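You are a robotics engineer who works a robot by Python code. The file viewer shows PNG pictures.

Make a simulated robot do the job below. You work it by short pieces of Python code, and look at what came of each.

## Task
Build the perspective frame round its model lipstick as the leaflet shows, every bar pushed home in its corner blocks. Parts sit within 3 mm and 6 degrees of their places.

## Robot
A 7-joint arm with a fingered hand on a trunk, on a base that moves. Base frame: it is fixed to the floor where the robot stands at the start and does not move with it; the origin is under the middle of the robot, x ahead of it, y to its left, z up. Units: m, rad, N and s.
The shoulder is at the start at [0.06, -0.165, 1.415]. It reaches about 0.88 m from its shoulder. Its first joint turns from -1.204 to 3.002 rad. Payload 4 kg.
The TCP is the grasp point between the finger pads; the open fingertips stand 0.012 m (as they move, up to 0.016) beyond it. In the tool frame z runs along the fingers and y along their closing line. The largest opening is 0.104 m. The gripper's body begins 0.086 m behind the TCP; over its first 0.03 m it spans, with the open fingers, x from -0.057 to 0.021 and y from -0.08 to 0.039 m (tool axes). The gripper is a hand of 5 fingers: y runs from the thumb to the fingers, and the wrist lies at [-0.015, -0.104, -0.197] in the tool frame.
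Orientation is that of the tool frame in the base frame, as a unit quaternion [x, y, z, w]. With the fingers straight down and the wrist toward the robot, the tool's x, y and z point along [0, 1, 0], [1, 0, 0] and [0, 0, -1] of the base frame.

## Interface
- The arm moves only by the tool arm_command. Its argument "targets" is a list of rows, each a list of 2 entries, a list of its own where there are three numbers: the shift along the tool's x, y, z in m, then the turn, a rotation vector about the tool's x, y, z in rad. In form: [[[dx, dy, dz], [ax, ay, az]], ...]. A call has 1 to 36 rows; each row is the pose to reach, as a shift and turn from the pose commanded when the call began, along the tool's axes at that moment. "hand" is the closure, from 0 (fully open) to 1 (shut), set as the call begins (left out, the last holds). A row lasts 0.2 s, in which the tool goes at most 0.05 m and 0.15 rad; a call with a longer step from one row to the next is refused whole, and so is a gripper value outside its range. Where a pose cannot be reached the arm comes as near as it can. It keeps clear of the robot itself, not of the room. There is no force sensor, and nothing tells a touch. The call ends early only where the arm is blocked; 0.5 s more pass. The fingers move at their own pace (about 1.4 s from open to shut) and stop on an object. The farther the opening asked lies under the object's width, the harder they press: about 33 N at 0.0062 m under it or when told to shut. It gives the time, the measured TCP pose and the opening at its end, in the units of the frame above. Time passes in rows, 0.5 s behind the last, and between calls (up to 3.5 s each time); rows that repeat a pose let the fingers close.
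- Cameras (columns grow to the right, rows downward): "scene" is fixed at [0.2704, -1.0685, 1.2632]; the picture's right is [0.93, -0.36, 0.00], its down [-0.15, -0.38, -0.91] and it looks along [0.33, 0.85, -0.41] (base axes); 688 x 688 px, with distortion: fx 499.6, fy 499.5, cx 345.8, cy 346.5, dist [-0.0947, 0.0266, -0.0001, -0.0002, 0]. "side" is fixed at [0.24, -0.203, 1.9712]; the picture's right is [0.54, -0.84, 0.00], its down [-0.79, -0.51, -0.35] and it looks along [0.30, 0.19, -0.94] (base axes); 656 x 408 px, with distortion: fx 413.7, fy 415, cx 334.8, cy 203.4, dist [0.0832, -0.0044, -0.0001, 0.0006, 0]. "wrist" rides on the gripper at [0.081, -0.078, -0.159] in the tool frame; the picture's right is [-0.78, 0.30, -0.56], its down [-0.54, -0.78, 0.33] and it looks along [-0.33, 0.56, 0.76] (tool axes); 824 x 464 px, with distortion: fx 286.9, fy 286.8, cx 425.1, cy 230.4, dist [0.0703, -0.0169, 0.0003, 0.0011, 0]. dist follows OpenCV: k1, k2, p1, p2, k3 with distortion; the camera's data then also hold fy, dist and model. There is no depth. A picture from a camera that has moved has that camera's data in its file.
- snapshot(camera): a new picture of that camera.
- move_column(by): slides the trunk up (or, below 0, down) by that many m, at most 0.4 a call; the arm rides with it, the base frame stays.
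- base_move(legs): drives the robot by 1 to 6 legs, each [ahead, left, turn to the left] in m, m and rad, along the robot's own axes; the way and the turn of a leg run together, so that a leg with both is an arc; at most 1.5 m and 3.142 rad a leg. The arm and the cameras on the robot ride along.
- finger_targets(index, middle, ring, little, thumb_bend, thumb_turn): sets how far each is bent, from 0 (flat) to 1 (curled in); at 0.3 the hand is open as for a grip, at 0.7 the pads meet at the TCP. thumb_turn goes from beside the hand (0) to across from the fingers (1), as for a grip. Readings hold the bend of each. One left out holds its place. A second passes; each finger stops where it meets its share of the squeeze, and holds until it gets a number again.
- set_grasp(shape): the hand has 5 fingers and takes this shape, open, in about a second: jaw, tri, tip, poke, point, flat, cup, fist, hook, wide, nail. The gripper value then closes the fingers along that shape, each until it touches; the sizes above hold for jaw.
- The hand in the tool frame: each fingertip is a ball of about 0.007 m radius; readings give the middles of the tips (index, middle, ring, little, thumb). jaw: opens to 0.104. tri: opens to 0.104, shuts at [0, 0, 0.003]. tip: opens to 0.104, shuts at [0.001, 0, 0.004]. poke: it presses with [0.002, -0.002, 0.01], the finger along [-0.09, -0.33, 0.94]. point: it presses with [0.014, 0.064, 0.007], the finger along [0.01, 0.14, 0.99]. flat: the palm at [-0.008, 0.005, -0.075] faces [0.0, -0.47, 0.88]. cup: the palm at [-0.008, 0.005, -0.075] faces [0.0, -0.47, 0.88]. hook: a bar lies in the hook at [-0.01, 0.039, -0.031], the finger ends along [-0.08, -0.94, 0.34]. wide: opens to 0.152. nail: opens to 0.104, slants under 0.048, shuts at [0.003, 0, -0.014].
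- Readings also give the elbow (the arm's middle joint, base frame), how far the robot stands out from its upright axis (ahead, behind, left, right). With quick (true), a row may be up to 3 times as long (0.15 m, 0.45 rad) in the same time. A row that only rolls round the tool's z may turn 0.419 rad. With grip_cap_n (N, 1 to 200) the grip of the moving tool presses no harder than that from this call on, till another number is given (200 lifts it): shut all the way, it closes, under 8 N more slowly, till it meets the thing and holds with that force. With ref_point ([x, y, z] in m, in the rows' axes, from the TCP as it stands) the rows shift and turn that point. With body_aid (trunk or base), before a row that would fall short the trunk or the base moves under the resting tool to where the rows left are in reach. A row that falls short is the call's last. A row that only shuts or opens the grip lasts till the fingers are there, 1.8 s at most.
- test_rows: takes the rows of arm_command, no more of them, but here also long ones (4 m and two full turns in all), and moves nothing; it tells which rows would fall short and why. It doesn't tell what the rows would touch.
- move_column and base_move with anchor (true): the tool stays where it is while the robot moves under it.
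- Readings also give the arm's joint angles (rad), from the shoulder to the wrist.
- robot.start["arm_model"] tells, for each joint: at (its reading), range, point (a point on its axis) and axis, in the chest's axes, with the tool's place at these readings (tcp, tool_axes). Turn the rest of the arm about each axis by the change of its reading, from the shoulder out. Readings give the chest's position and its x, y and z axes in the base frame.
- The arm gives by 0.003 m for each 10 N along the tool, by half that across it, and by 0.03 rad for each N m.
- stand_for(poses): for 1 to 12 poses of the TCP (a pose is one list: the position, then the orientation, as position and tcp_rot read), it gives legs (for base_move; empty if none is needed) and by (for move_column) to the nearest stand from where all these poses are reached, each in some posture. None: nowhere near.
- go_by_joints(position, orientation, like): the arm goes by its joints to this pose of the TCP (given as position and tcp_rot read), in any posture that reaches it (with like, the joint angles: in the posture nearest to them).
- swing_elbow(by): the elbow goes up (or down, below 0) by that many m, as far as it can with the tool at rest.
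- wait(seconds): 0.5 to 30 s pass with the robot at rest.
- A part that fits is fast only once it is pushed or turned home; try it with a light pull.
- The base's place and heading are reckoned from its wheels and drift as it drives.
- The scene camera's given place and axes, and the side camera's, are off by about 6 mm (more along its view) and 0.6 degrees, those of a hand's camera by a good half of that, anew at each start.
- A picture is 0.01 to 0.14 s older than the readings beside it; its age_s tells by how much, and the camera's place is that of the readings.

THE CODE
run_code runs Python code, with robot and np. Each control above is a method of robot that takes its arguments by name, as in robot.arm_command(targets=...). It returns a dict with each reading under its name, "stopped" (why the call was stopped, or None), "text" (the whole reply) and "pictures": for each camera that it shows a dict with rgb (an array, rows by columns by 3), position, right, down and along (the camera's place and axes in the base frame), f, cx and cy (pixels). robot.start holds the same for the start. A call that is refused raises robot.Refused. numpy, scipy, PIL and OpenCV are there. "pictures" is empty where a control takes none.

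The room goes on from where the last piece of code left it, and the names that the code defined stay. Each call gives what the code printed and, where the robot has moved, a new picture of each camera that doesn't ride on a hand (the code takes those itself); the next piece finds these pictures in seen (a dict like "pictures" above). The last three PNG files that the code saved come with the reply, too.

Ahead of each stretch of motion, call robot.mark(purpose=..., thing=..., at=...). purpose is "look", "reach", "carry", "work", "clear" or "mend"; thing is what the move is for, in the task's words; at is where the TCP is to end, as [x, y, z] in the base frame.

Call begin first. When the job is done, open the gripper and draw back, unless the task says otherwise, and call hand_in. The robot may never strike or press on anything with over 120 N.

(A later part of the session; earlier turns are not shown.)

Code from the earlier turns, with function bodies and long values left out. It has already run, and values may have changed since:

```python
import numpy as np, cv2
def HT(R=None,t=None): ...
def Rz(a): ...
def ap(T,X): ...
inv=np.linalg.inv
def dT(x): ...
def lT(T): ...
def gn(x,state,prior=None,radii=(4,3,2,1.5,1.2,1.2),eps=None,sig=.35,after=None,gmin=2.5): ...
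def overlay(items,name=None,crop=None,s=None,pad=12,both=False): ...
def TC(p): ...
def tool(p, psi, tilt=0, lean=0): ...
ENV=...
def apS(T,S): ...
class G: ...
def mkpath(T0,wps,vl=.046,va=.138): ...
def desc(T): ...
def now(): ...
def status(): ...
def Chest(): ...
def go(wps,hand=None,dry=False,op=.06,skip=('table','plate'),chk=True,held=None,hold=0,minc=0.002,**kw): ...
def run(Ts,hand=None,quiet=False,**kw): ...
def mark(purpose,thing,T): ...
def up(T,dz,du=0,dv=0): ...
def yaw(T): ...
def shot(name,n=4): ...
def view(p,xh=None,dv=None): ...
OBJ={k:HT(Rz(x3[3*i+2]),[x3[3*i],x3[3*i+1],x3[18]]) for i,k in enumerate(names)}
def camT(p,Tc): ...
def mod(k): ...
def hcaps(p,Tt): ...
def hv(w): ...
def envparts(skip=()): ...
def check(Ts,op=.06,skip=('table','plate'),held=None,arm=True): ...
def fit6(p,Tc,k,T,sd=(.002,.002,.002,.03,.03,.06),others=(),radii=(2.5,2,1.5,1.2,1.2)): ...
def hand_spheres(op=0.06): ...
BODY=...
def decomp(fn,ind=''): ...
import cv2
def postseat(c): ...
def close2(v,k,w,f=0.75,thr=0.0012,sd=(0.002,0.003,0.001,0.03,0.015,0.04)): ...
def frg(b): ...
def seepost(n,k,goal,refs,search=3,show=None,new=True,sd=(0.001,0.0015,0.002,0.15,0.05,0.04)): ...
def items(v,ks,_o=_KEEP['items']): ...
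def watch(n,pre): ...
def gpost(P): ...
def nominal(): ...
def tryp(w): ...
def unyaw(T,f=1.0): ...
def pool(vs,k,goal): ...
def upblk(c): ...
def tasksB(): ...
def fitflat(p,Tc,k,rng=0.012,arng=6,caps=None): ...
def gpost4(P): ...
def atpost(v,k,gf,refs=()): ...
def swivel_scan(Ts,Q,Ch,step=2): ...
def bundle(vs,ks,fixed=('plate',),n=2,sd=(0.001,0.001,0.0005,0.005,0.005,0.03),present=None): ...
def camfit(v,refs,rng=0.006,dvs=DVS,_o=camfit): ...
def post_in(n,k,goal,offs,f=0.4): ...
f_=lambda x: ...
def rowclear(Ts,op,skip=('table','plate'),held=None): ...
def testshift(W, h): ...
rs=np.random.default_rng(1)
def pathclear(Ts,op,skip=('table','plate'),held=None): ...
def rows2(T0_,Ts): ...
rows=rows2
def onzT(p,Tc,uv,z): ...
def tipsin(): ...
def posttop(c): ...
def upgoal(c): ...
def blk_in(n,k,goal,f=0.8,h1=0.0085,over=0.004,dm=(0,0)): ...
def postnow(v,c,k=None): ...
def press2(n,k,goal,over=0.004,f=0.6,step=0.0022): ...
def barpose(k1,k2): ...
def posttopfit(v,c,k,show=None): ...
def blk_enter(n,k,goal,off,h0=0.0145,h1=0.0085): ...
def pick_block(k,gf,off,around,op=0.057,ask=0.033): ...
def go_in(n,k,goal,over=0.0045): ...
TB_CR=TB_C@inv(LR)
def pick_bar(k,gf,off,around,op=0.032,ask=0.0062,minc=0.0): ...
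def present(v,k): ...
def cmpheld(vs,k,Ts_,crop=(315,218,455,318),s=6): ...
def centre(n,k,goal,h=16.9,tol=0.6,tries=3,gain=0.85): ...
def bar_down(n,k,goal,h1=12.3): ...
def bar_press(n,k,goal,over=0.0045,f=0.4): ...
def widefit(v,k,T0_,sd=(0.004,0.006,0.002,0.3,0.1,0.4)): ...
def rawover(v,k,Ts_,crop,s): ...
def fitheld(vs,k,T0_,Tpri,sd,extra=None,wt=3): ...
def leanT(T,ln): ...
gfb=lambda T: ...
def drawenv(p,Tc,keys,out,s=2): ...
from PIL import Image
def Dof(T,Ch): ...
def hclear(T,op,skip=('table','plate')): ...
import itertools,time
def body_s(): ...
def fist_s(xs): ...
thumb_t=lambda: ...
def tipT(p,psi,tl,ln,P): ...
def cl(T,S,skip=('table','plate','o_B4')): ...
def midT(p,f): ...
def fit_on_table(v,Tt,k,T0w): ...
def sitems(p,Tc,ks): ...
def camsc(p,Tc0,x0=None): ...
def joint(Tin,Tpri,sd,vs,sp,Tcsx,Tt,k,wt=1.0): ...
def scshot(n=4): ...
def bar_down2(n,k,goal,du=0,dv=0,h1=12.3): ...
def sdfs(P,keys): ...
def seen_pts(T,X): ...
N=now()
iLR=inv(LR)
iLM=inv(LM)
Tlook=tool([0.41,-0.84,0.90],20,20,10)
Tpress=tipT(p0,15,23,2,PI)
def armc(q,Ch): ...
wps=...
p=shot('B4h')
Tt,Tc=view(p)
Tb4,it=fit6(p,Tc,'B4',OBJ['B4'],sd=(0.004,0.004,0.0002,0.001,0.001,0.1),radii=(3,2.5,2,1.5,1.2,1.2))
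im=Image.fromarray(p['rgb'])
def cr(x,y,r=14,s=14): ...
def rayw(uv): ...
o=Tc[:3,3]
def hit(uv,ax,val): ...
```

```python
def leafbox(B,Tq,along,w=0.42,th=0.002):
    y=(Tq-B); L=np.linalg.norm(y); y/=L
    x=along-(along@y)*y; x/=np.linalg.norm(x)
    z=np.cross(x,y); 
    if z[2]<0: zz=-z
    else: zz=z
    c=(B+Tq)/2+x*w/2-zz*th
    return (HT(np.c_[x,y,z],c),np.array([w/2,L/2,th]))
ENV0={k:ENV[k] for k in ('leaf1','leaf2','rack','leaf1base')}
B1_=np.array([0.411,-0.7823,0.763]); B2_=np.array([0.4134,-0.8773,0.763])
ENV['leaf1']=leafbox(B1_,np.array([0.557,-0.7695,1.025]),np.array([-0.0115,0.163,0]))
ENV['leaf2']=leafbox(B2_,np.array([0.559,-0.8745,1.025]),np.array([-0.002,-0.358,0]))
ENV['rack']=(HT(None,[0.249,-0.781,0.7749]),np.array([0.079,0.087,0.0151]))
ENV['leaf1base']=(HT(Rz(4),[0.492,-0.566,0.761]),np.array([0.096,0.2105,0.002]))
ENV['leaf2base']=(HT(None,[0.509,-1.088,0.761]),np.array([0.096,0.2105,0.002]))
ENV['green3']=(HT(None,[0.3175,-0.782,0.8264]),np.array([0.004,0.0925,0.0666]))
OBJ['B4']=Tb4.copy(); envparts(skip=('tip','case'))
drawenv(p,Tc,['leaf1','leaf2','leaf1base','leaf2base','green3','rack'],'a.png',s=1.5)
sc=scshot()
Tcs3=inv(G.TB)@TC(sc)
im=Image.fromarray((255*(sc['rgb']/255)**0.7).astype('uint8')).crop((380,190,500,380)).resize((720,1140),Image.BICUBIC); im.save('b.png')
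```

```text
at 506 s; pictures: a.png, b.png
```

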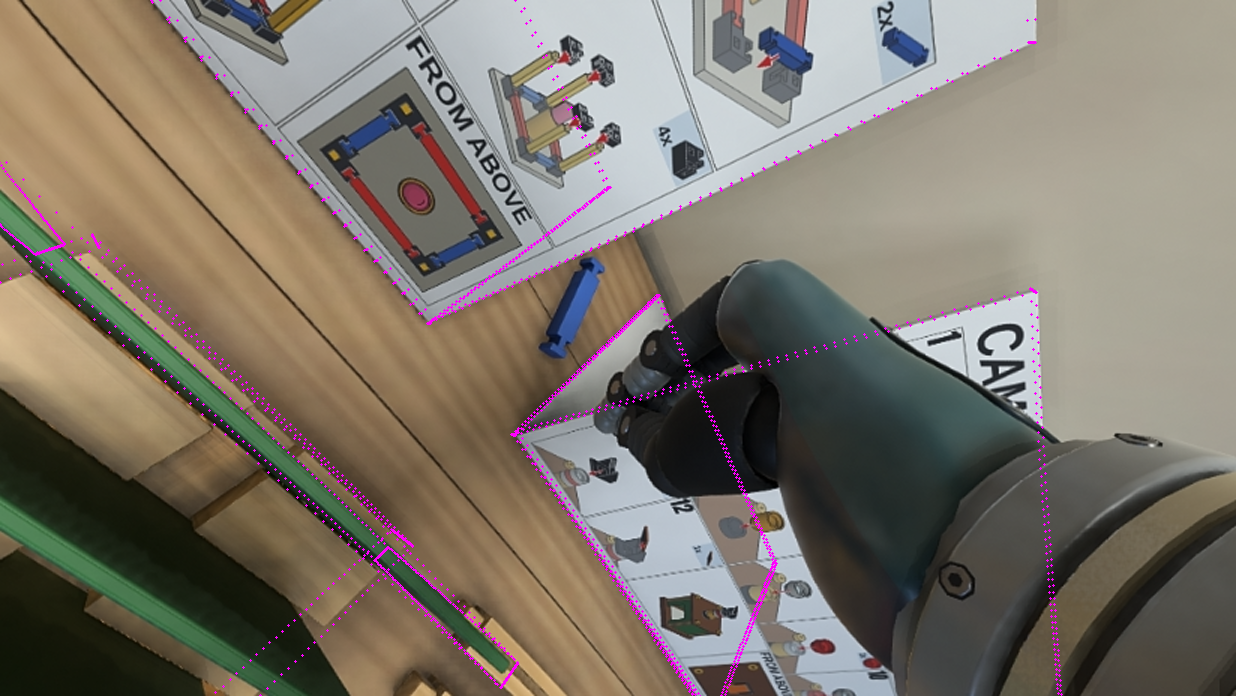

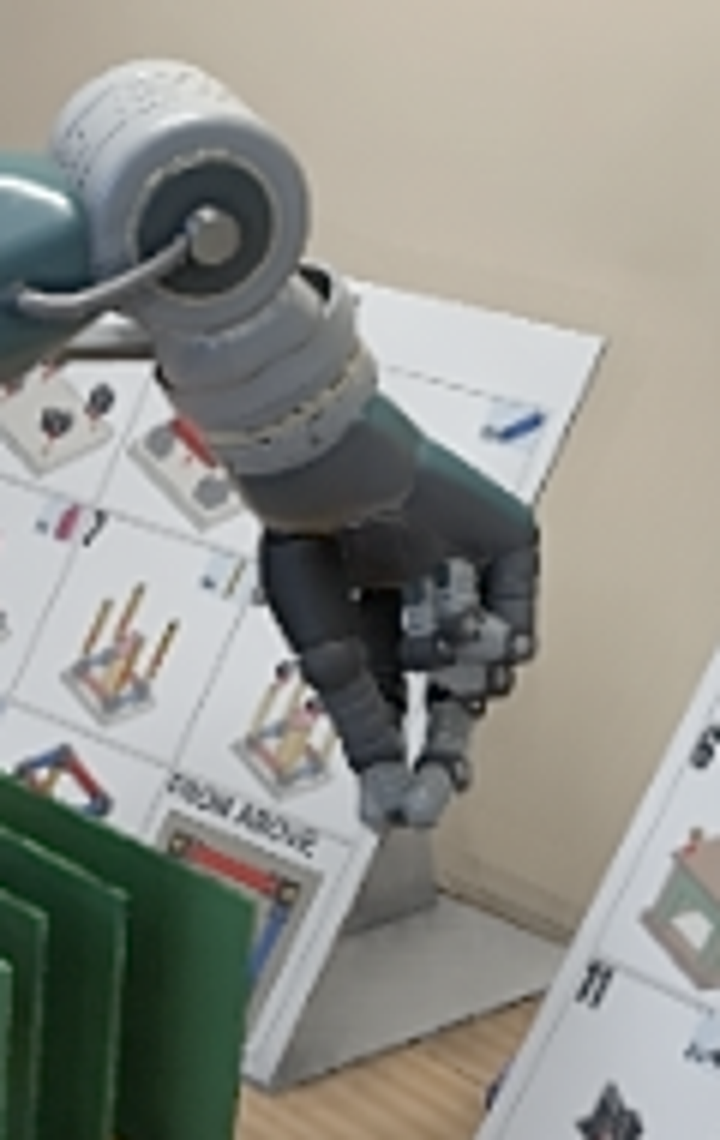

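```python
ChR=Chest()
PI=np.array([0.0078,0.0,0.0033])
S2=hand_spheres(0.0)
S2=np.r_[S2,[[0.0078,0,0.0033,0.007],[-0.0099,0.0005,0.0016,0.007],[0.0002,0.0016,0.0007,0.007]]]
KEYS=['leaf1','leaf2','green3','rack','green2']
def clT(Ts,S=None,keys=KEYS):
    S=S2 if S is None else S
    R=np.array([T[:3,:3] for T in Ts]); t=np.array([T[:3,3] for T in Ts])
    P=np.einsum('nij,mj->nmi',R,S[:,:3])+t[:,None]
    P=np.concatenate([P,np.broadcast_to(S[None,:,3:],P.shape[:2]+(1,))],-1)
    return sdfs(P,keys)
p0=ap(OBJ['B4'],np.array([-0.0218,0,0.007])); print(p0)
U1=0.362
ss=np.linspace(0,1,19); kn=np.array([0,0.25,0.6,1.0])
def dragT(x,ss=ss):
    X=x.reshape(4,4)
    v=np.interp(ss,kn,np.r_[0,X[1:,0]])*0.001+p0[1]
    return [tipT([p0[0]+(U1-p0[0])*s,vv,p0[2]],np.interp(s,kn,X[:,1]),np.interp(s,kn,X[:,2]),np.interp(s,kn,X[:,3]),PI) for s,vv in zip(ss,v)]
def cost(x):
    X=x.reshape(4,4); Ts=dragT(x); c=clT(Ts).min(0)*1000
    D=max(Dof(T,ChR) for T in Ts[:4]+Ts[-1:])
    pen=max(0,D-0.638)*500+0.02*np.abs(np.diff(X[:,1:],axis=0)).sum()+0.01*np.abs(np.diff(X[:,1])).sum()
    pen+=np.maximum(0,X[1:,0]-15).sum()+np.maximum(0,-4-X[1:,0]).sum()+np.maximum(0,X[:,3]-22).sum()+np.maximum(0,X[:,2]-30).sum()+np.maximum(0,5-X[:,2]).sum()+0.1*abs(X[3,0]-10)
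    return np.log(np.exp(-c/1.0).sum())+pen
def es(cost,x0,sg,n=60,lam=40):
    m=x0.copy(); s=np.array(sg,float); best=(cost(m),m.copy())
    for i in range(n):
        Z=rs.standard_normal((lam,len(m))); Xs=m+Z*s; f=np.array([cost(x) for x in Xs]); o_=np.argsort(f)[:lam//5]
        if f[o_[0]]<best[0]: best=(f[o_[0]],Xs[o_[0]].copy())
        s=0.75*s+0.25*np.sqrt(((Xs[o_]-m)**2).mean(0)); m=Xs[o_].mean(0)
    return best
t=time.time()
sols=[]
for x0 in ([[0,15,23,2],[8,10,18,5],[10,0,18,10],[10,-10,20,20]],[[0,0,23,0],[8,-15,20,-5],[10,-30,20,0],[10,-45,20,10]]):
    b=es(cost,np.array(x0,float).ravel(),[3,8,4,6]*4,n=45,lam=30); sols.append(b)
    Ts=dragT(b[1]); print(round(b[0],2),np.round(b[1].reshape(4,4),0).tolist()); c=clT(Ts); print(np.round(c.min(0)*1000).astype(int),c.argmin(0),round(max(Dof(T,ChR) for T in Ts),3),time.time()-t)
```

```text
[ 0.4859 -0.8385  0.7824]
-4.42 [[-4.0, 1.0, 24.0, -1.0], [13.0, 1.0, 17.0, -1.0], [14.0, 1.0, 18.0, 1.0], [11.0, -0.0, 19.0, 17.0]]
[ 9  9  7  7  8  8  7  7  7  8 11  9 10 11 12 12 13 13 11] [0 0 1 1 0 1 0 0 1 1 1 2 2 2 2 2 2 2 2] 0.63 5.319939374923706
-3.85 [[-2.0, -5.0, 23.0, -2.0], [15.0, -5.0, 17.0, -6.0], [15.0, -26.0, 24.0, 0.0], [10.0, -26.0, 23.0, 10.0]]
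[ 9  7  7  8  7  8  7  7  8 10 12 15 18 16 15 14 12 11 10] [0 1 1 0 0 0 1 1 0 0 0 0 0 2 2 2 2 2 2] 0.627 10.698840379714966
at 506 s; pictures: none, as the robot has not moved
```

```python
def solve(ax,lat,slope,Dmax=0.638,starts=None,n=45):
    global p0
    p0=ap(OBJ['B4'],np.array([ax,lat,0.007]))
    Lk=np.diff(kn)*(p0[0]-U1)*1000
    def cost(x):
        X=x.reshape(4,4); Ts=dragT(x); c=clT(Ts).min(0)*1000
        D=max(Dof(T,ChR) for T in Ts[:4]+Ts[-1:])
        dv=np.diff(np.r_[0,X[1:,0]])
        pen=max(0,D-Dmax)*500+0.02*np.abs(np.diff(X[:,1:],axis=0)).sum()+0.01*np.abs(np.diff(X[:,1])).sum()+np.maximum(0,dv-slope*Lk).sum()*2
        vend=p0[1]*1000+X[1:,0]-lat*1000
        pen+=np.maximum(0,vend+822).sum()+np.maximum(0,X[:,3]-22).sum()+np.maximum(0,X[:,2]-33).sum()+np.maximum(0,5-X[:,2]).sum()+0.1*abs(vend[-1]+828)+1e-3*X[0,0]**2
        return np.log(np.exp(-c/1.0).sum())+pen
    out=[]
    for x0 in starts:
        b=es(cost,np.array(x0,float).ravel(),[2,8,3,6]*4,n=n,lam=30)
        Ts=dragT(b[1]); c=clT(Ts)
        print(ax,lat,slope,round(b[0],2),np.round(b[1].reshape(4,4),0).tolist()); print('    ',np.round(c.min(0)*1000).astype(int),c.argmin(0),round(max(Dof(T,ChR) for T in Ts),3))
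        out.append((b[0],b[1],p0.copy()))
    return out
st0=([[0,5,24,0],[4,5,22,0],[9,0,22,5],[10,-5,20,17]],[[0,-5,24,0],[4,-20,24,-8],[9,-30,24,0],[10,-35,22,10]])
o1=solve(-0.0218,-0.0015,0.176,starts=st0)
o2=solve(-0.0218,0.0,0.10,starts=st0)
o3=solve(-0.012,-0.001,0.14,starts=st0)
```

```text
-0.0218 -0.0015 0.176 -3.5 [[-3.0, 10.0, 26.0, 1.0], [5.0, 10.0, 22.0, 11.0], [12.0, 11.0, 16.0, 9.0], [10.0, 11.0, 17.0, 17.0]]
     [ 9  8  8  8  7  6  6  6  6  6  6  8 10 14 18 17 16 14  8] [0 0 0 0 1 1 1 1 0 1 1 1 1 1 1 2 2 2 2] 0.634
-0.0218 -0.0015 0.176 -2.19 [[2.0, -4.0, 25.0, -10.0], [5.0, -3.0, 26.0, -9.0], [12.0, -20.0, 26.0, 1.0], [11.0, -19.0, 25.0, 12.0]]
     [ 8  6  6  5  6  5  4  5  6  8 10 12 15 14 13 12 11 10  9] [0 1 1 0 0 1 1 1 0 0 0 0 0 2 2 2 2 2 2] 0.615
-0.0218 0.0 0.1 -2.57 [[5.0, 13.0, 25.0, 1.0], [3.0, 12.0, 22.0, 13.0], [6.0, 12.0, 20.0, 10.0], [10.0, -1.0, 19.0, 16.0]]
     [10 10  9  8  7  6  6  6  5  5  5  7 10 15 18 16 15 14 10] [0 0 0 0 1 1 1 1 0 1 1 1 1 1 2 2 2 2 2] 0.636
-0.0218 0.0 0.1 -1.85 [[3.0, -4.0, 24.0, -10.0], [3.0, -5.0, 27.0, -11.0], [6.0, -21.0, 28.0, -2.0], [11.0, -22.0, 30.0, 12.0]]
     [ 8  6  6  5  5  4  4  5  7  9 11 12 11 11 11 11 10 10 10] [1 1 0 0 0 0 1 0 0 0 0 2 2 2 2 2 2 2 2] 0.615
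-0.012 -0.001 0.14 -3.94 [[3.0, 5.0, 21.0, -4.0], [5.0, 5.0, 19.0, 3.0], [7.0, 7.0, 19.0, 3.0], [6.0, 6.0, 19.0, 17.0]]
     [11 11 11  9  7  6  7  7  6  6  7 10 12 12 12 12 12 12  8] [0 0 0 1 1 1 1 1 0 1 1 1 2 2 2 2 2 2 2] 0.636
-0.012 -0.001 0.14 -3.23 [[-1.0, -5.0, 20.0, -11.0], [5.0, -5.0, 22.0, -12.0], [11.0, -23.0, 26.0, 4.0], [6.0, -23.0, 26.0, 11.0]]
     [10  9  7  7  7  7  6  6  7  8  9 11 14 17 20 18 15 12 10] [0 1 1 0 0 0 1 0 0 0 0 0 0 0 0 2 2 2 2] 0.623
at 506 s; pictures: none, as the robot has not moved
```

```python
U1=0.372
o3=solve(-0.012,-0.001,0.15,starts=([[0,5,21,-2],[4,5,19,2],[8,5,18,4],[7,5,18,14]],),n=60)
xd=o3[0][1]; Td=dragT(xd); 
c=[]
for T in Td[3:12]:
    P=apS(T,S2); d=np.array([sdfs(P[i:i+1],['leaf1','leaf2']) for i in range(len(P))])
    c.append((np.round(S2[d[:,0].argmin()]*1000).astype(int).tolist(),round(d[:,0].min()*1000),np.round(S2[d[:,1].argmin()]*1000).astype(int).tolist(),round(d[:,1].min()*1000)))
for x in c: print(x)
N=now(); Tpre=up(Td[0],0.006)
def entry(x,n=8):
    X=x.reshape(2,6); K=[N]
    for f,y in zip((0.4,0.72),X):
        pp=N[:3,3]+(Tpre[:3,3]-N[:3,3])*f+y[:3]*0.001
        a0=np.array([20,20,10]); a1=xd[1:4]; a=a0+(a1-a0)*f+y[3:]
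        K.append(tool(pp,*a))
    K.append(Tpre); return K
def interp(K,n=8): return [A@dT(lT(inv(A)@B)*s) for A,B in zip(K[:-1],K[1:]) for s in np.linspace(0,1,n+1)[1:]]
def costE(x):
    Ts=interp(entry(x)); c=clT(Ts).min(0)*1000
    return np.log(np.exp(-c).sum())+0.002*(x.reshape(2,6)[:,[0,2]]**2).sum()+0.003*(x.reshape(2,6)[:,3:]**2).sum()+max(0,max(Dof(T,ChR) for T in Ts[::3])-0.638)*500
b=es(costE,np.zeros(12),[6,4,6,5,3,4]*2,n=40,lam=30); xe=b[1]
print(np.round(xe.reshape(2,6),1)); Ts=interp(entry(xe)); c=clT(Ts); print(np.round(c.min(0)*1000).astype(int),c.argmin(0))
for K in entry(xe): print(desc(K))
```

```text
-0.012 -0.001 0.15 -4.6 [[4.0, 4.0, 20.0, -5.0], [5.0, 4.0, 20.0, 7.0], [11.0, 5.0, 16.0, 5.0], [6.0, 5.0, 16.0, 11.0]]
     [12 11 10 10  9  8  7  8  7  7  7  7  9 11 15 13 12 10  9] [1 0 0 0 0 1 0 1 1 0 0 1 1 1 1 2 2 2 2] 0.636
([4, -10, -95, 17], 10, [-40, -4, -38, 8], 11)
([4, -10, -95, 17], 9, [-40, -4, -38, 8], 9)
([6, 8, -85, 17], 8, [-40, -4, -38, 8], 8)
([6, 8, -85, 17], 7, [-40, -4, -38, 8], 8)
([6, 8, -85, 17], 8, [-40, 7, -33, 8], 8)
([8, 25, -75, 17], 8, [-40, 7, -33, 8], 7)
([8, 25, -75, 17], 7, [-40, 18, -28, 9], 7)
([8, 25, -75, 17], 7, [-40, 18, -28, 9], 7)
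([8, 25, -75, 17], 8, [-40, 18, -28, 9], 7)
[[ -1.1  15.9   4.2  -2.2 -10.6  -3.3]
 [ 10.   10.8  -6.8  -6.6  -5.1   4.4]]
[48 43 38 34 29 25 21 18 14 11 10  9  9  9  9 10 10 11 11 12 12 12 12 12] [1 1 1 1 1 1 1 1 1 1 1 0 0 1 1 0 0 1 1 0 1 1 1 1]
[ 0.41 -0.84  0.9 ] psi 16.5 tilt 20.3 lean 9.4
[ 0.4431 -0.8246  0.8619] psi 11.4 tilt 9.6 lean 0.7
[ 0.4815 -0.8302  0.8171] psi 1.2 tilt 15.2 lean 3.4
[ 0.4953 -0.8415  0.7942] psi 6.0 tilt 20.4 lean -4.7
at 506 s; pictures: none, as the robot has not moved
```

```python
def costE(x):
    Ts=interp(entry(x)); c=clT(Ts).min(0)*1000
    return np.log(np.exp(-c).sum())+0.004*(x.reshape(2,6)[:,[0,2]]**2).sum()+0.03*(x.reshape(2,6)[:,3:]**2).sum()+max(0,max(Dof(T,ChR) for T in Ts[::3])-0.638)*500
b=es(costE,np.zeros(12),[6,4,6,3,2,3]*2,n=40,lam=30); xe=b[1]
print(np.round(xe.reshape(2,6),1)); K=entry(xe)
offc=np.array([-0.0015,-0.0002,-0.001])   # mean rest error here
def cmp_(T): 
    A=T.copy(); A[:3,3]-=offc; return A
Ts=mkpath(N,[(K[1],0.015,0.6),(K[2],0.012,0.35),(K[3],0,0.22)])
c=clT(Ts); print(np.round(c.min(0)*1000).astype(int),c.argmin(0))
check(Ts+Td,0.0,('table','plate','o_B4'))
print(robot.test_rows(targets=rows(N,[cmp_(T) for T in Ts+Td[::3]]))['text'])
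```

```text
[[-0.9  4.4  1.3  0.1 -0.6 -0.3]
 [ 7.2  7.9 -2.1 -0.8 -2.8  0.9]]
[43 24 12  7  7  8  8 10 12 12] [1 1 1 1 0 1 1 1 1 1]
  rows 29 hand [('leaf1', 0.007), ('leaf2', 0.007), ('green3', 0.009)] arm [('green3', 0.038)] marg 0.55 D 0.58..0.636 q2max 0.87 q6max -0.77 qend [-0.5  0.6  1.6  1.1  0.5 -1.2 -0.6]
every row is in reach
fingertips at the last pose, as now bent (base frame): [[0.77, -0.233, 0.783], [0.776, -0.249, 0.789], [0.783, -0.243, 0.857], [0.786, -0.253, 0.865], [0.775, -0.239, 0.788]]
at 506 s; pictures: scene, side
```

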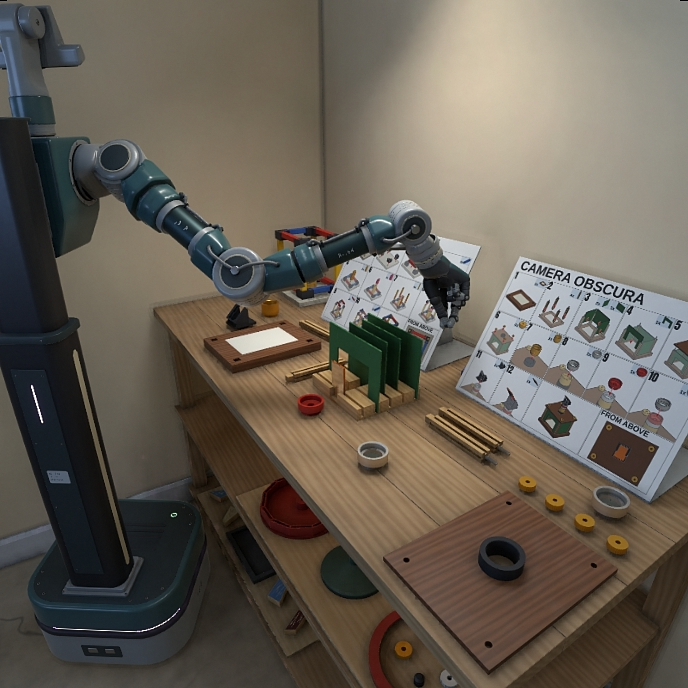

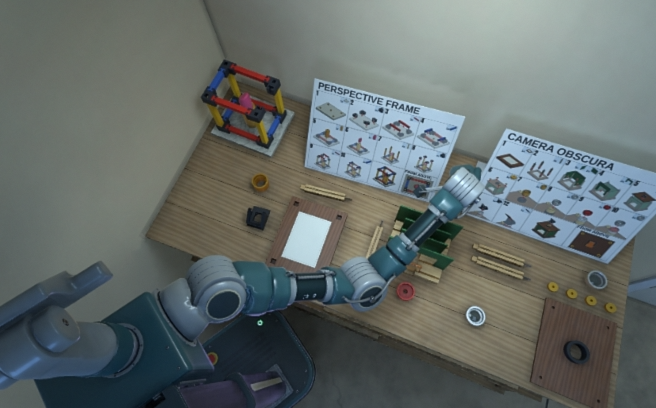

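```python
mark('reach','last blue bar',Td[0])
run([cmp_(T) for T in Ts]+[cmp_(Ts[-1])])
p=shot('B4i'); Tt,Tc=view(p)
drawenv(p,Tc,['leaf1','leaf2','leaf2base','green3','rack','o_B4'],'a.png',s=2)
tip=ap(Tt,p['tips'][0]); print('tip in bar frame',np.round(ap(inv(OBJ['B4']),tip)*1000,1), np.round(clT([Tt]).ravel()*1000))
```

```text
t509.6 [ 0.4951 -0.8423  0.7949] psi 6.0 tilt 20.5 lean -4.7 | err mm [-1.7 -1.  -0.3] deg [-0.07  0.01 -0.03] | w 0.0000 q [-0.37  0.87  1.56  0.7   0.63 -0.79 -0.86] elb [ 0.1  -0.63  1.  ] zc 1.190 
tip in bar frame [-13.6  -0.   14. ] [ 13.  12.  42. 118.  71.]
at 510 s; pictures: scene, side, a.png
```

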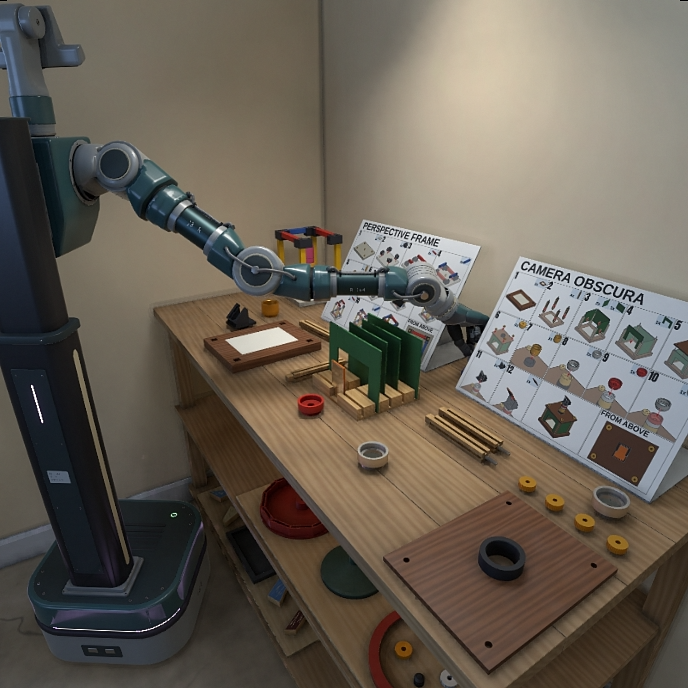

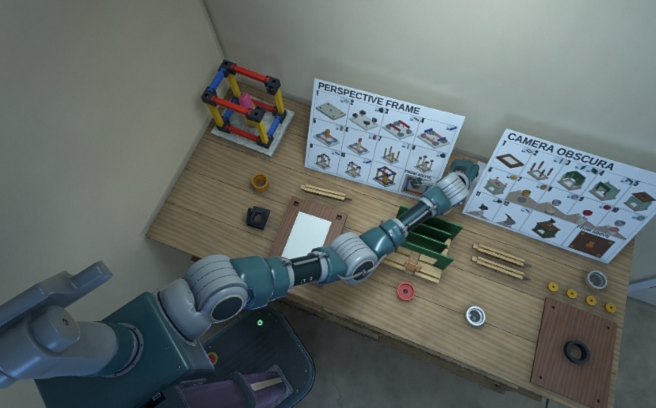

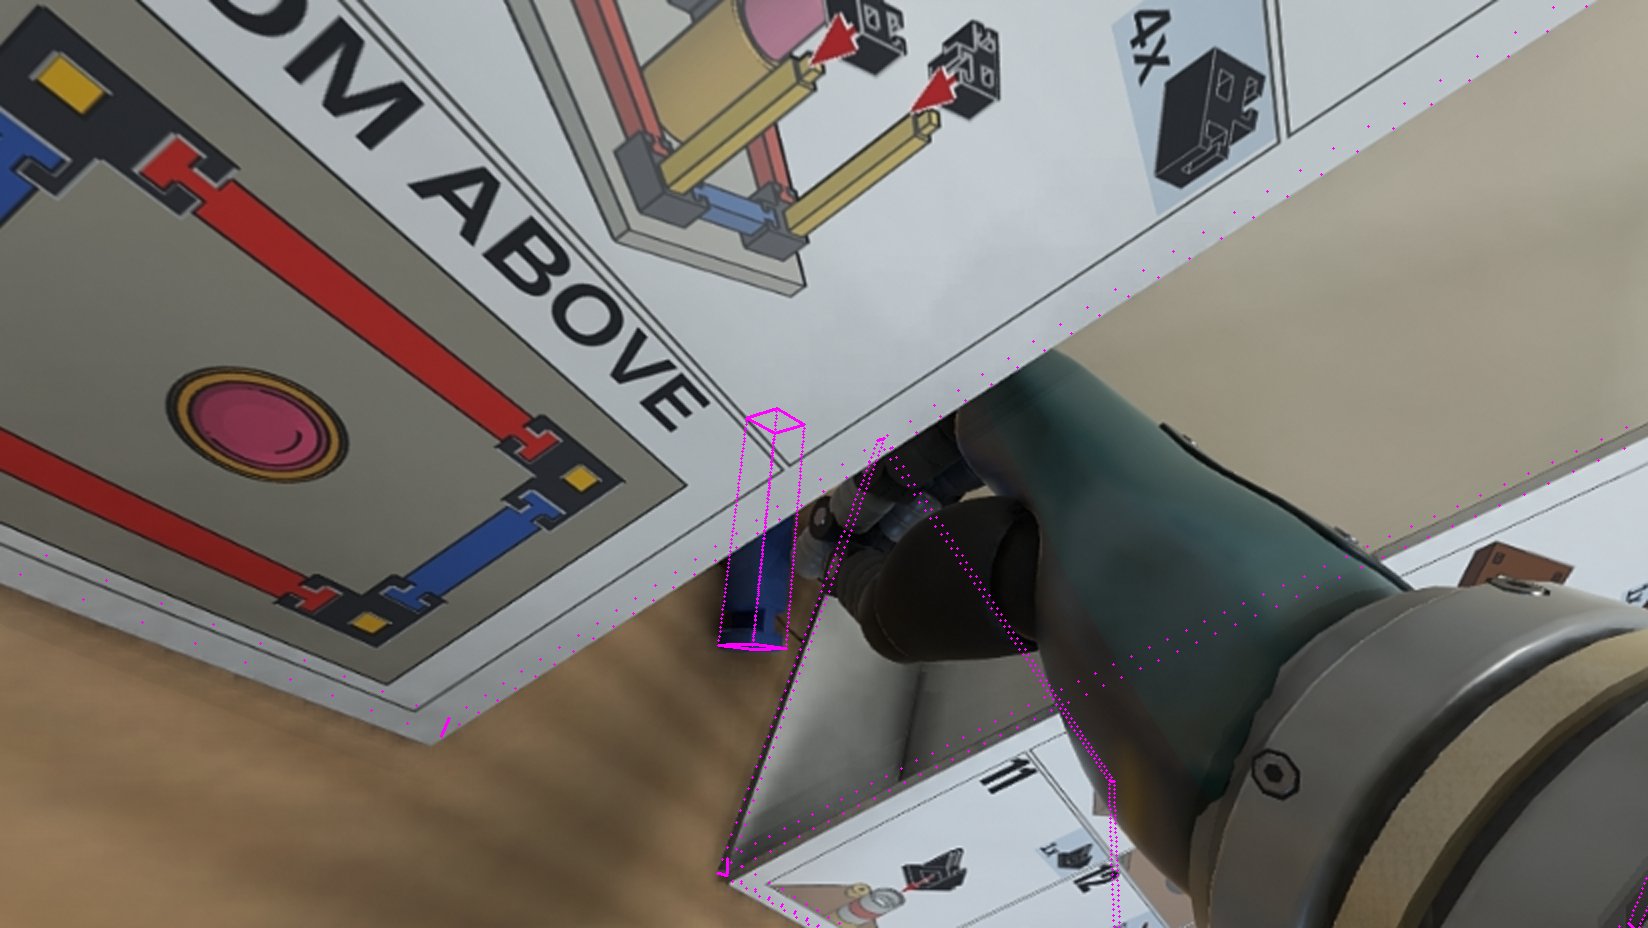

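```python
mk=np.zeros((464,824),np.uint8)
cv2.fillPoly(mk,[np.array([[0,0],[824,0],[824,3],[218,376],[0,300]])],1)
M_=BODY|(mk>0)
T_=OBJ['B4']
p['_b']=1
def fb(x): return [dict(p=p,Tc=Tc,m=mod('B4'),T=HT(None,x[:3])@T_,caps=hcaps(p,Tt),mask=M_,others=())]
x,info=gn(np.zeros(3),fb,prior=lambda x:x/(0.0015,0.0015,0.0015),radii=(3,2.5,2,1.5,1.2),gmin=0.8)
print(np.round(x*1000,2),info)
g=(255*(p['rgb']/255)**0.5).astype('uint8'); pp=dict(p); pp['rgb']=g
overlay([dict(fb(x)[0],p=pp)],'a.png',crop=(335,240,445,345),s=7,both=True)
print(np.round(ap(inv(HT(None,x)@T_),tip)*1000,1))
```

```text
[-1.32  0.35 -0.12] {'n': 122, 'N': 140, 'inl': 91, 'med': 0.228, 'sd': array([0.0004, 0.0006, 0.0007])}
[-12.5  -0.9  14.1]
at 510 s; pictures: a.png
```

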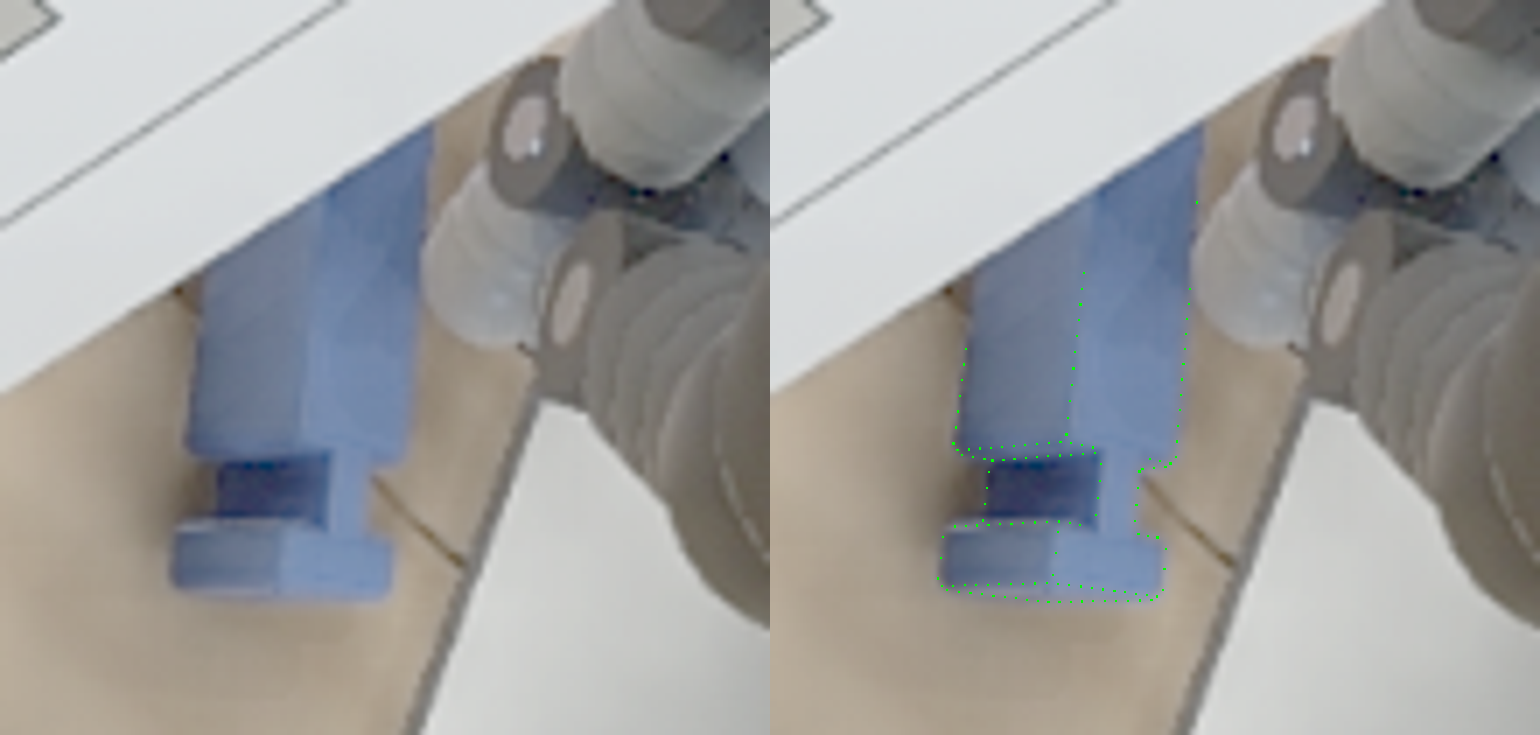

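```python
def dcmd(s): return up(dragT(xd,np.array([s]))[0],-0.0026,0.0012,0.0004)
mark('work','last blue bar',dcmd(1.0))
A0=dcmd(0)
run([up(A0,0.005),up(A0,0.0015),A0]+[dcmd(s) for s in (0.02,0.07,0.14,0.21,0.28,0.33)])
p=shot('B4j'); Tt,Tc=view(p)
OB4=OBJ['B4'].copy()
tip=ap(Tt,p['tips'][0]); print(np.round(tip,4),np.round(p['tips'][[0,1,4]]*1000,1).tolist())
Tn_=HT(None,np.r_[(tip-p0)[:2],0])@OB4
g=(255*(p['rgb']/255)**0.6).astype('uint8'); pp=dict(p); pp['rgb']=g
overlay([dict(p=pp,Tc=Tc,m=mod('B4'),T=Tn_,caps=hcaps(p,Tt),mask=BODY,others=())],'a.png',crop=(300,190,480,360),s=4,both=True)
print(np.round(clT([Tt]).ravel()*1000))
```

```text
t511.8 [ 0.4539 -0.8362  0.7853] psi 2.5 tilt 19.1 lean 5.8 | err mm [-2.7 -1.1 -0.2] deg [-0.13 -0.16 -0.07] | w 0.0000 q [-0.42  0.83  1.51  0.81  0.51 -0.99 -0.67] elb [ 0.08 -0.63  0.99] zc 1.190 
[ 0.4504 -0.8286  0.7794] [[7.9, -1.4, 2.8], [-9.9, 0.5, 1.6], [0.2, 1.6, 0.7]]
[ 7.  8. 43. 97. 72.]
at 512 s; pictures: scene, side, a.png
```

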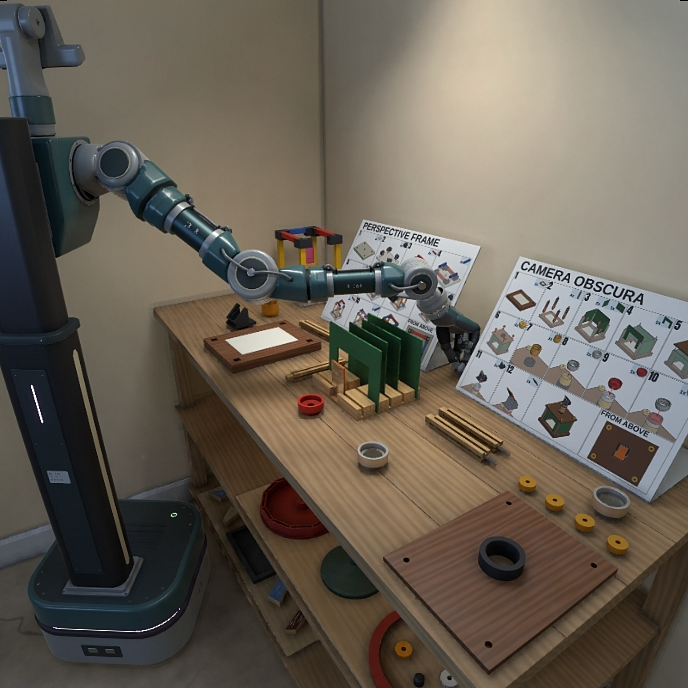

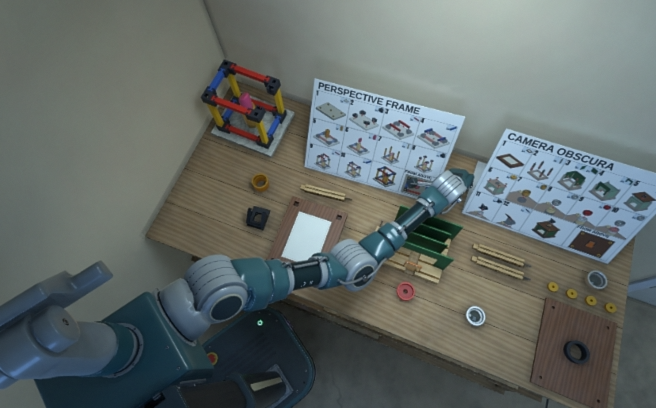

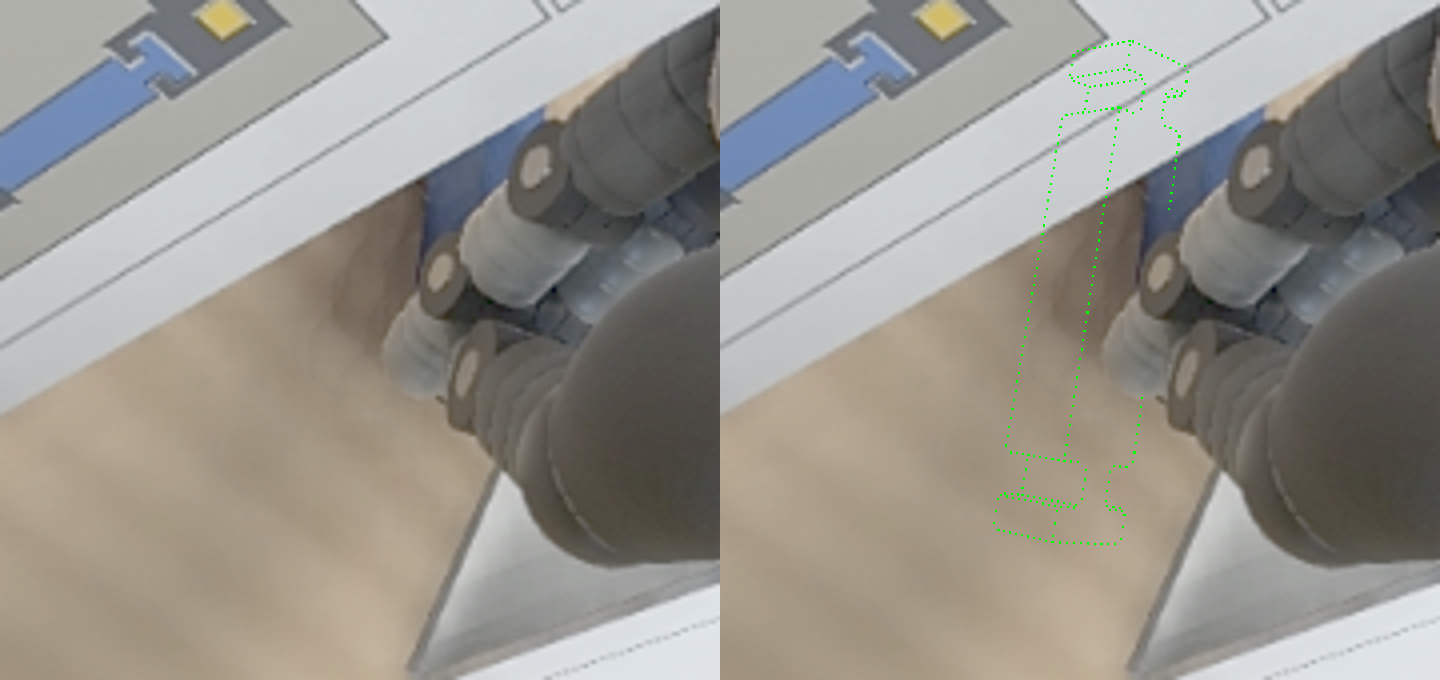

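```python
overlay([dict(p=pp,Tc=Tc,m=mod('B4'),T=HT(None,x)@OB4,caps=[],mask=None,others=())],'a.png',crop=(370,190,480,300),s=7,both=True)
print(G.r['text'][:1500])
for l in G.log[-3:]: print(l[0],l[5])
```

```text
t: 511.8
position: [0.8525, -0.2218, 0.7853]
tcp_rot: [0.593, 0.787, -0.14, 0.101]
gripper_width: 0.0
shape: tri
bend: [0.72, 0.72, 1.0, 1.0, 0.76, 1.0]
fingertips: [[0.0079, -0.0014, 0.0028], [-0.0099, 0.0005, 0.0016], [-0.0253, -0.0043, -0.0649], [-0.0369, -0.0044, -0.0701], [0.0002, 0.0016, 0.0007]]
joint angles: [-0.419, 0.829, 1.51, 0.812, 0.51, -0.99, -0.667]
elbow: [0.4476, -0.1015, 0.9899]
joints allow a turn about the tool's z of: [1.571, -0.349]
trunk travel left (down, up): [-0.685, 0.225]
robot x, y, heading: [0.0514, 0.0658, 1.233]
stands out: [0.24, 0.24, 0.24, 0.897]
chest position: [0.0545, 0.0619, 1.1903]
chest axes: [[0.3281, 0.9447, 0.0006], [-0.9446, 0.3281, 0.0049], [0.0044, -0.0022, 1.0]]
506.4 [0.72, 0.72, 1.0, 1.0, 0.76, 1.0]
509.6 [0.72, 0.72, 1.0, 1.0, 0.76, 1.0]
511.8 [0.72, 0.72, 1.0, 1.0, 0.76, 1.0]
at 512 s; pictures: a.png
```

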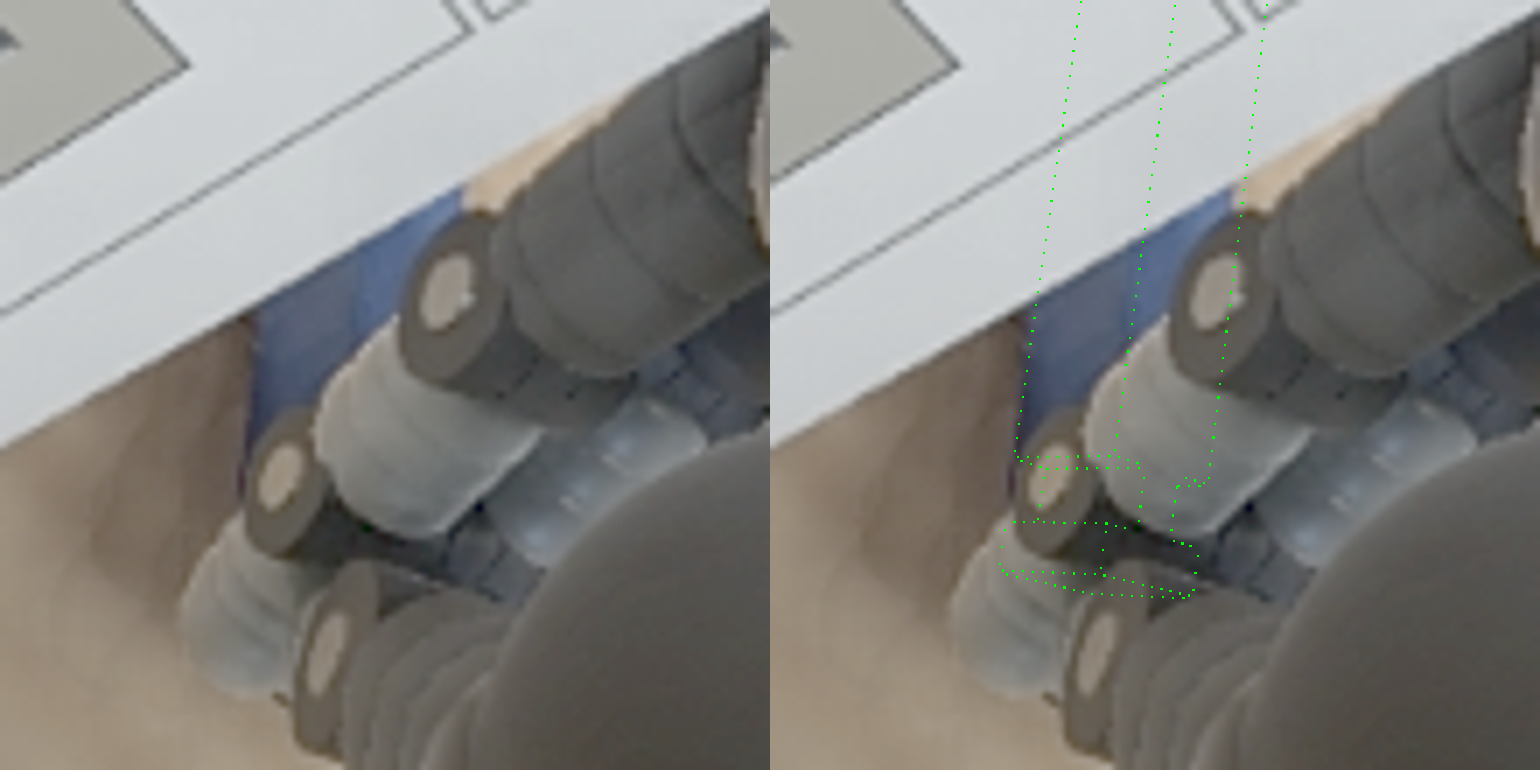

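```python
Best=HT(None,[-0.005,0.0003,0])@OB4
S100=hand_spheres(0.10)
print(np.round(S100[24:]*1000).astype(int).tolist())
def pinchT(B,dpsi,tl,ln=-1,h=0.0115,ax=0.0):
    c=ap(B,np.array([ax,0,-0.0156+h]))
    return tipT(c,yaw(B)+dpsi,tl,ln,np.array([0,0,0.003]))
for dpsi in (0,-5,-10,-15):
    out=[]
    for tl in (4,8,12,16,20):
        T=pinchT(Best,dpsi,tl); c=clT([T],S100).ravel()
        out.append((tl,round(c[0]*1000),round(c[1]*1000),round(Dof(T,ChR),3),round(Dof(T,up(ChR,-0.06)),3)))
    print(dpsi,[tuple(float(a) for a in o_) for o_ in out])
for v in G.pics:
    q_=G.pics[v]
    if 'tips' in q_ and q_.get('shape')=='tri' and q_['w']>0.055: print(v,q_['w'],np.round(q_['tips'][[0,1,3,4]]*1000,1).tolist())
```

```text
[[8, 30, -68, 9], [8, 40, -55, 9], [8, 49, -43, 9], [8, 59, -30, 9], [8, 59, -30, 8], [8, 60, -19, 8], [8, 62, -8, 8], [8, 62, -8, 7], [8, 59, -2, 7], [8, 57, 4, 7], [-8, 30, -68, 9], [-8, 40, -55, 9], [-8, 49, -43, 9], [-8, 59, -30, 9], [-8, 59, -30, 8], [-8, 60, -19, 8], [-8, 62, -8, 8], [-8, 62, -8, 7], [-8, 59, -2, 7], [-8, 57, 4, 7], [-26, 30, -68, 9], [-26, 26, -55, 9], [-26, 22, -41, 9], [-26, 18, -28, 9], [-26, 18, -28, 8], [-26, 7, -33, 8], [-26, -4, -38, 8], [-40, 30, -68, 9], [-40, 26, -55, 9], [-40, 22, -41, 9], [-40, 18, -28, 9], [-40, 18, -28, 8], [-40, 7, -33, 8], [-40, -4, -38, 8], [-3, -42, -85, 15], [-2, -50, -68, 15], [0, -59, -50, 15], [0, -59, -50, 10], [0, -61, -39, 10], [0, -64, -28, 10], [0, -66, -18, 10], [0, -66, -18, 8], [0, -62, -7, 8], [0, -59, 3, 8]]
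0 [(4.0, 31.0, -6.0, 0.707, 0.69), (8.0, 25.0, 1.0, 0.695, 0.678), (12.0, 19.0, 9.0, 0.683, 0.666), (16.0, 13.0, 15.0, 0.672, 0.654), (20.0, 6.0, 16.0, 0.661, 0.643)]
-5 [(4.0, 30.0, -4.0, 0.699, 0.682), (8.0, 24.0, 3.0, 0.687, 0.67), (12.0, 17.0, 11.0, 0.676, 0.659), (16.0, 11.0, 18.0, 0.665, 0.648), (20.0, 5.0, 22.0, 0.656, 0.637)]
-10 [(4.0, 29.0, -2.0, 0.691, 0.674), (8.0, 23.0, 5.0, 0.68, 0.663), (12.0, 16.0, 13.0, 0.67, 0.652), (16.0, 10.0, 21.0, 0.66, 0.642), (20.0, 4.0, 27.0, 0.651, 0.632)]
-15 [(4.0, 28.0, 0.0, 0.683, 0.667), (8.0, 22.0, 8.0, 0.673, 0.656), (12.0, 15.0, 15.0, 0.664, 0.646), (16.0, 9.0, 21.0, 0.655, 0.637), (20.0, 3.0, 28.0, 0.646, 0.628)]
h1 0.0634 [[8.1, 38.7, 3.7], [-7.4, 38.6, 4.0], [-37.1, -8.1, -61.7], [0.5, -40.7, 3.3]]
g1 0.0634 [[8.1, 38.7, 3.7], [-7.4, 38.6, 4.0], [-37.1, -8.1, -61.7], [0.5, -40.7, 3.3]]
h2 0.0634 [[8.1, 38.7, 3.7], [-7.4, 38.6, 4.0], [-37.1, -8.1, -61.7], [0.5, -40.7, 3.3]]
h3 0.0634 [[8.1, 38.7, 3.7], [-7.4, 38.6, 4.0], [-37.1, -8.1, -61.7], [0.5, -40.7, 3.3]]
g2 0.0646 [[8.1, 38.7, 3.7], [-8.7, 39.9, 3.8], [-37.1, -8.1, -61.7], [0.2, -41.3, 3.0]]
g3 0.0586 [[8.0, 37.1, 3.9], [-7.7, 37.1, 4.1], [-37.3, -8.7, -62.1], [-0.3, -37.3, 3.2]]
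q7 0.0604 [[8.6, 36.5, 4.3], [-8.6, 36.1, 3.5], [-35.9, -7.3, -62.2], [-0.4, -36.9, 2.2]]
g4 0.0551 [[8.1, 35.0, 4.3], [-9.5, 35.4, 4.6], [-35.9, -7.3, -62.2], [0.3, -35.4, 3.3]]
r5 0.0639 [[9.3, 37.1, 4.4], [-9.4, 36.7, 4.3], [-36.5, -7.9, -64.8], [0.4, -43.7, 2.9]]
g5 0.0596 [[9.3, 37.1, 4.4], [-9.5, 38.2, 4.3], [-36.6, -7.9, -62.1], [0.0, -37.5, 2.3]]
s4 0.0575 [[9.1, 36.0, 4.2], [-7.9, 36.1, 4.3], [-37.0, -7.6, -64.3], [-0.1, -36.8, 3.0]]
h6 0.0582 [[9.1, 36.0, 4.2], [-7.9, 36.1, 4.3], [-36.2, -8.4, -61.7], [-0.1, -36.8, 3.0]]
h10 0.0667 [[8.8, 39.8, 4.1], [-8.8, 39.8, 4.2], [-36.6, -8.9, -62.2], [0.2, -40.2, 3.0]]
g10 0.0667 [[8.8, 39.8, 4.1], [-8.8, 39.8, 4.2], [-36.6, -8.9, -62.2], [0.2, -40.2, 3.0]]
h11 0.0599 [[8.6, 37.0, 3.9], [-9.1, 37.0, 4.3], [-36.7, -8.9, -61.9], [0.3, -39.5, 3.2]]
g11 0.0599 [[8.6, 37.0, 3.9], [-9.1, 37.0, 4.3], [-36.7, -8.9, -61.9], [0.3, -39.5, 3.2]]
b7h 0.0562 [[9.2, 36.2, 4.3], [-9.0, 35.9, 4.3], [-35.9, -7.9, -61.8], [-0.5, -37.1, 2.9]]
b7g 0.0562 [[9.2, 36.2, 4.3], [-9.0, 35.9, 4.3], [-35.9, -7.9, -61.8], [-0.5, -37.1, 2.9]]
b7rel 0.0559 [[7.9, 35.7, 4.2], [-8.6, 36.1, 4.1], [-35.6, -9.6, -66.6], [0.0, -35.2, 3.4]]
b8h 0.0587 [[9.7, 35.9, 4.2], [-8.6, 36.1, 4.1], [-35.8, -8.5, -61.3], [-0.3, -37.0, 3.5]]
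b3h 0.0578 [[8.0, 36.5, 3.7], [-8.5, 36.9, 3.7], [-35.9, -7.6, -62.4], [0.5, -37.7, 3.6]]
b3g 0.0578 [[8.0, 36.5, 3.7], [-8.5, 36.9, 3.7], [-35.9, -7.6, -62.4], [0.5, -37.7, 3.6]]
b3rel 0.0555 [[7.6, 36.1, 4.3], [-9.4, 35.2, 5.2], [-35.2, -9.4, -65.0], [0.3, -35.8, 2.7]]
b2h 0.0581 [[9.0, 36.4, 4.0], [-9.4, 35.2, 5.2], [-35.7, -7.4, -62.0], [0.4, -36.9, 3.0]]
b2g 0.0581 [[9.0, 36.4, 4.0], [-9.4, 35.2, 5.2], [-35.7, -7.4, -62.0], [0.4, -36.9, 3.0]]
r4h 0.0582 [[9.5, 36.2, 4.4], [-9.3, 35.5, 4.5], [-36.3, -8.2, -62.1], [0.0, -37.9, 2.6]]
at 512 s; pictures: none, as the robot has not moved
```

```python
ChE=up(ChR,0,0,-0.12)
Tpin=pinchT(Best,0,13.5,h=0.0135)
print(desc(Tpin),np.round(clT([Tpin],S100).ravel()*1000),Dof(Tpin,ChE))
pw=dict(G.pics['B3rel']); pw['tips']=np.array([[0.008,0.057,0.004],[-0.009,0.057,0.004],[-0.025,-0.007,-0.056],[-0.037,-0.008,-0.062],[0,-0.058,0.002]]); pw['w']=0.1
KPb=np.array([ap(Best,np.array([s,0,0])) for s in (-0.04,-0.02,0,0.02,0.04)])
res=[]
for u,v,z,psi,tl in itertools.product((0.41,0.425,0.44),(-0.84,-0.83,-0.82),(0.85,0.865,0.88,0.895),(10,18,25),(8,13)):
    T=tool([u,v,z],psi,tl,0); c=clT([T],S100).min()
    if c<0.022 or Dof(T,ChR)>0.638: continue
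    ok,uv=seen_pts(T,KPb)
    res.append((int(ok.sum()),-round(float(np.linalg.norm(T[:3,3]-Tpin[:3,3])),3),round(float(c),3),u,v,z,psi,tl,round(float(Dof(T,ChR)),3),ok.astype(int).tolist()))
res.sort(reverse=True)
for r in res[:12]: print(r)
```

```text
[ 0.5003 -0.8284  0.7763] psi 25.3 tilt 13.5 lean -1.0 [ 16.  11.  33. 101.  58.] 0.6102710960631376
(5, -0.116, 0.023, 0.425, -0.83, 0.865, 10, 8, 0.598, [1, 1, 1, 1, 1])
(5, -0.117, 0.028, 0.425, -0.84, 0.865, 10, 13, 0.591, [1, 1, 1, 1, 1])
(5, -0.117, 0.026, 0.425, -0.84, 0.865, 10, 8, 0.605, [1, 1, 1, 1, 1])
(5, -0.117, 0.023, 0.425, -0.84, 0.865, 18, 13, 0.601, [1, 1, 1, 1, 1])
(5, -0.117, 0.023, 0.425, -0.84, 0.865, 18, 8, 0.616, [1, 1, 1, 1, 1])
(5, -0.12, 0.023, 0.44, -0.83, 0.88, 10, 8, 0.605, [1, 1, 1, 1, 1])
(5, -0.121, 0.022, 0.44, -0.84, 0.88, 10, 13, 0.599, [1, 1, 1, 1, 1])
(5, -0.128, 0.025, 0.425, -0.83, 0.88, 10, 8, 0.595, [1, 1, 1, 1, 1])
(5, -0.128, 0.022, 0.425, -0.83, 0.88, 10, 13, 0.581, [1, 1, 1, 1, 1])
(5, -0.129, 0.029, 0.425, -0.84, 0.88, 10, 8, 0.602, [1, 1, 1, 1, 1])
(5, -0.129, 0.028, 0.425, -0.84, 0.88, 18, 8, 0.613, [1, 1, 1, 1, 1])
(5, -0.129, 0.028, 0.425, -0.84, 0.88, 10, 13, 0.588, [1, 1, 1, 1, 1])
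at 512 s; pictures: none, as the robot has not moved
```

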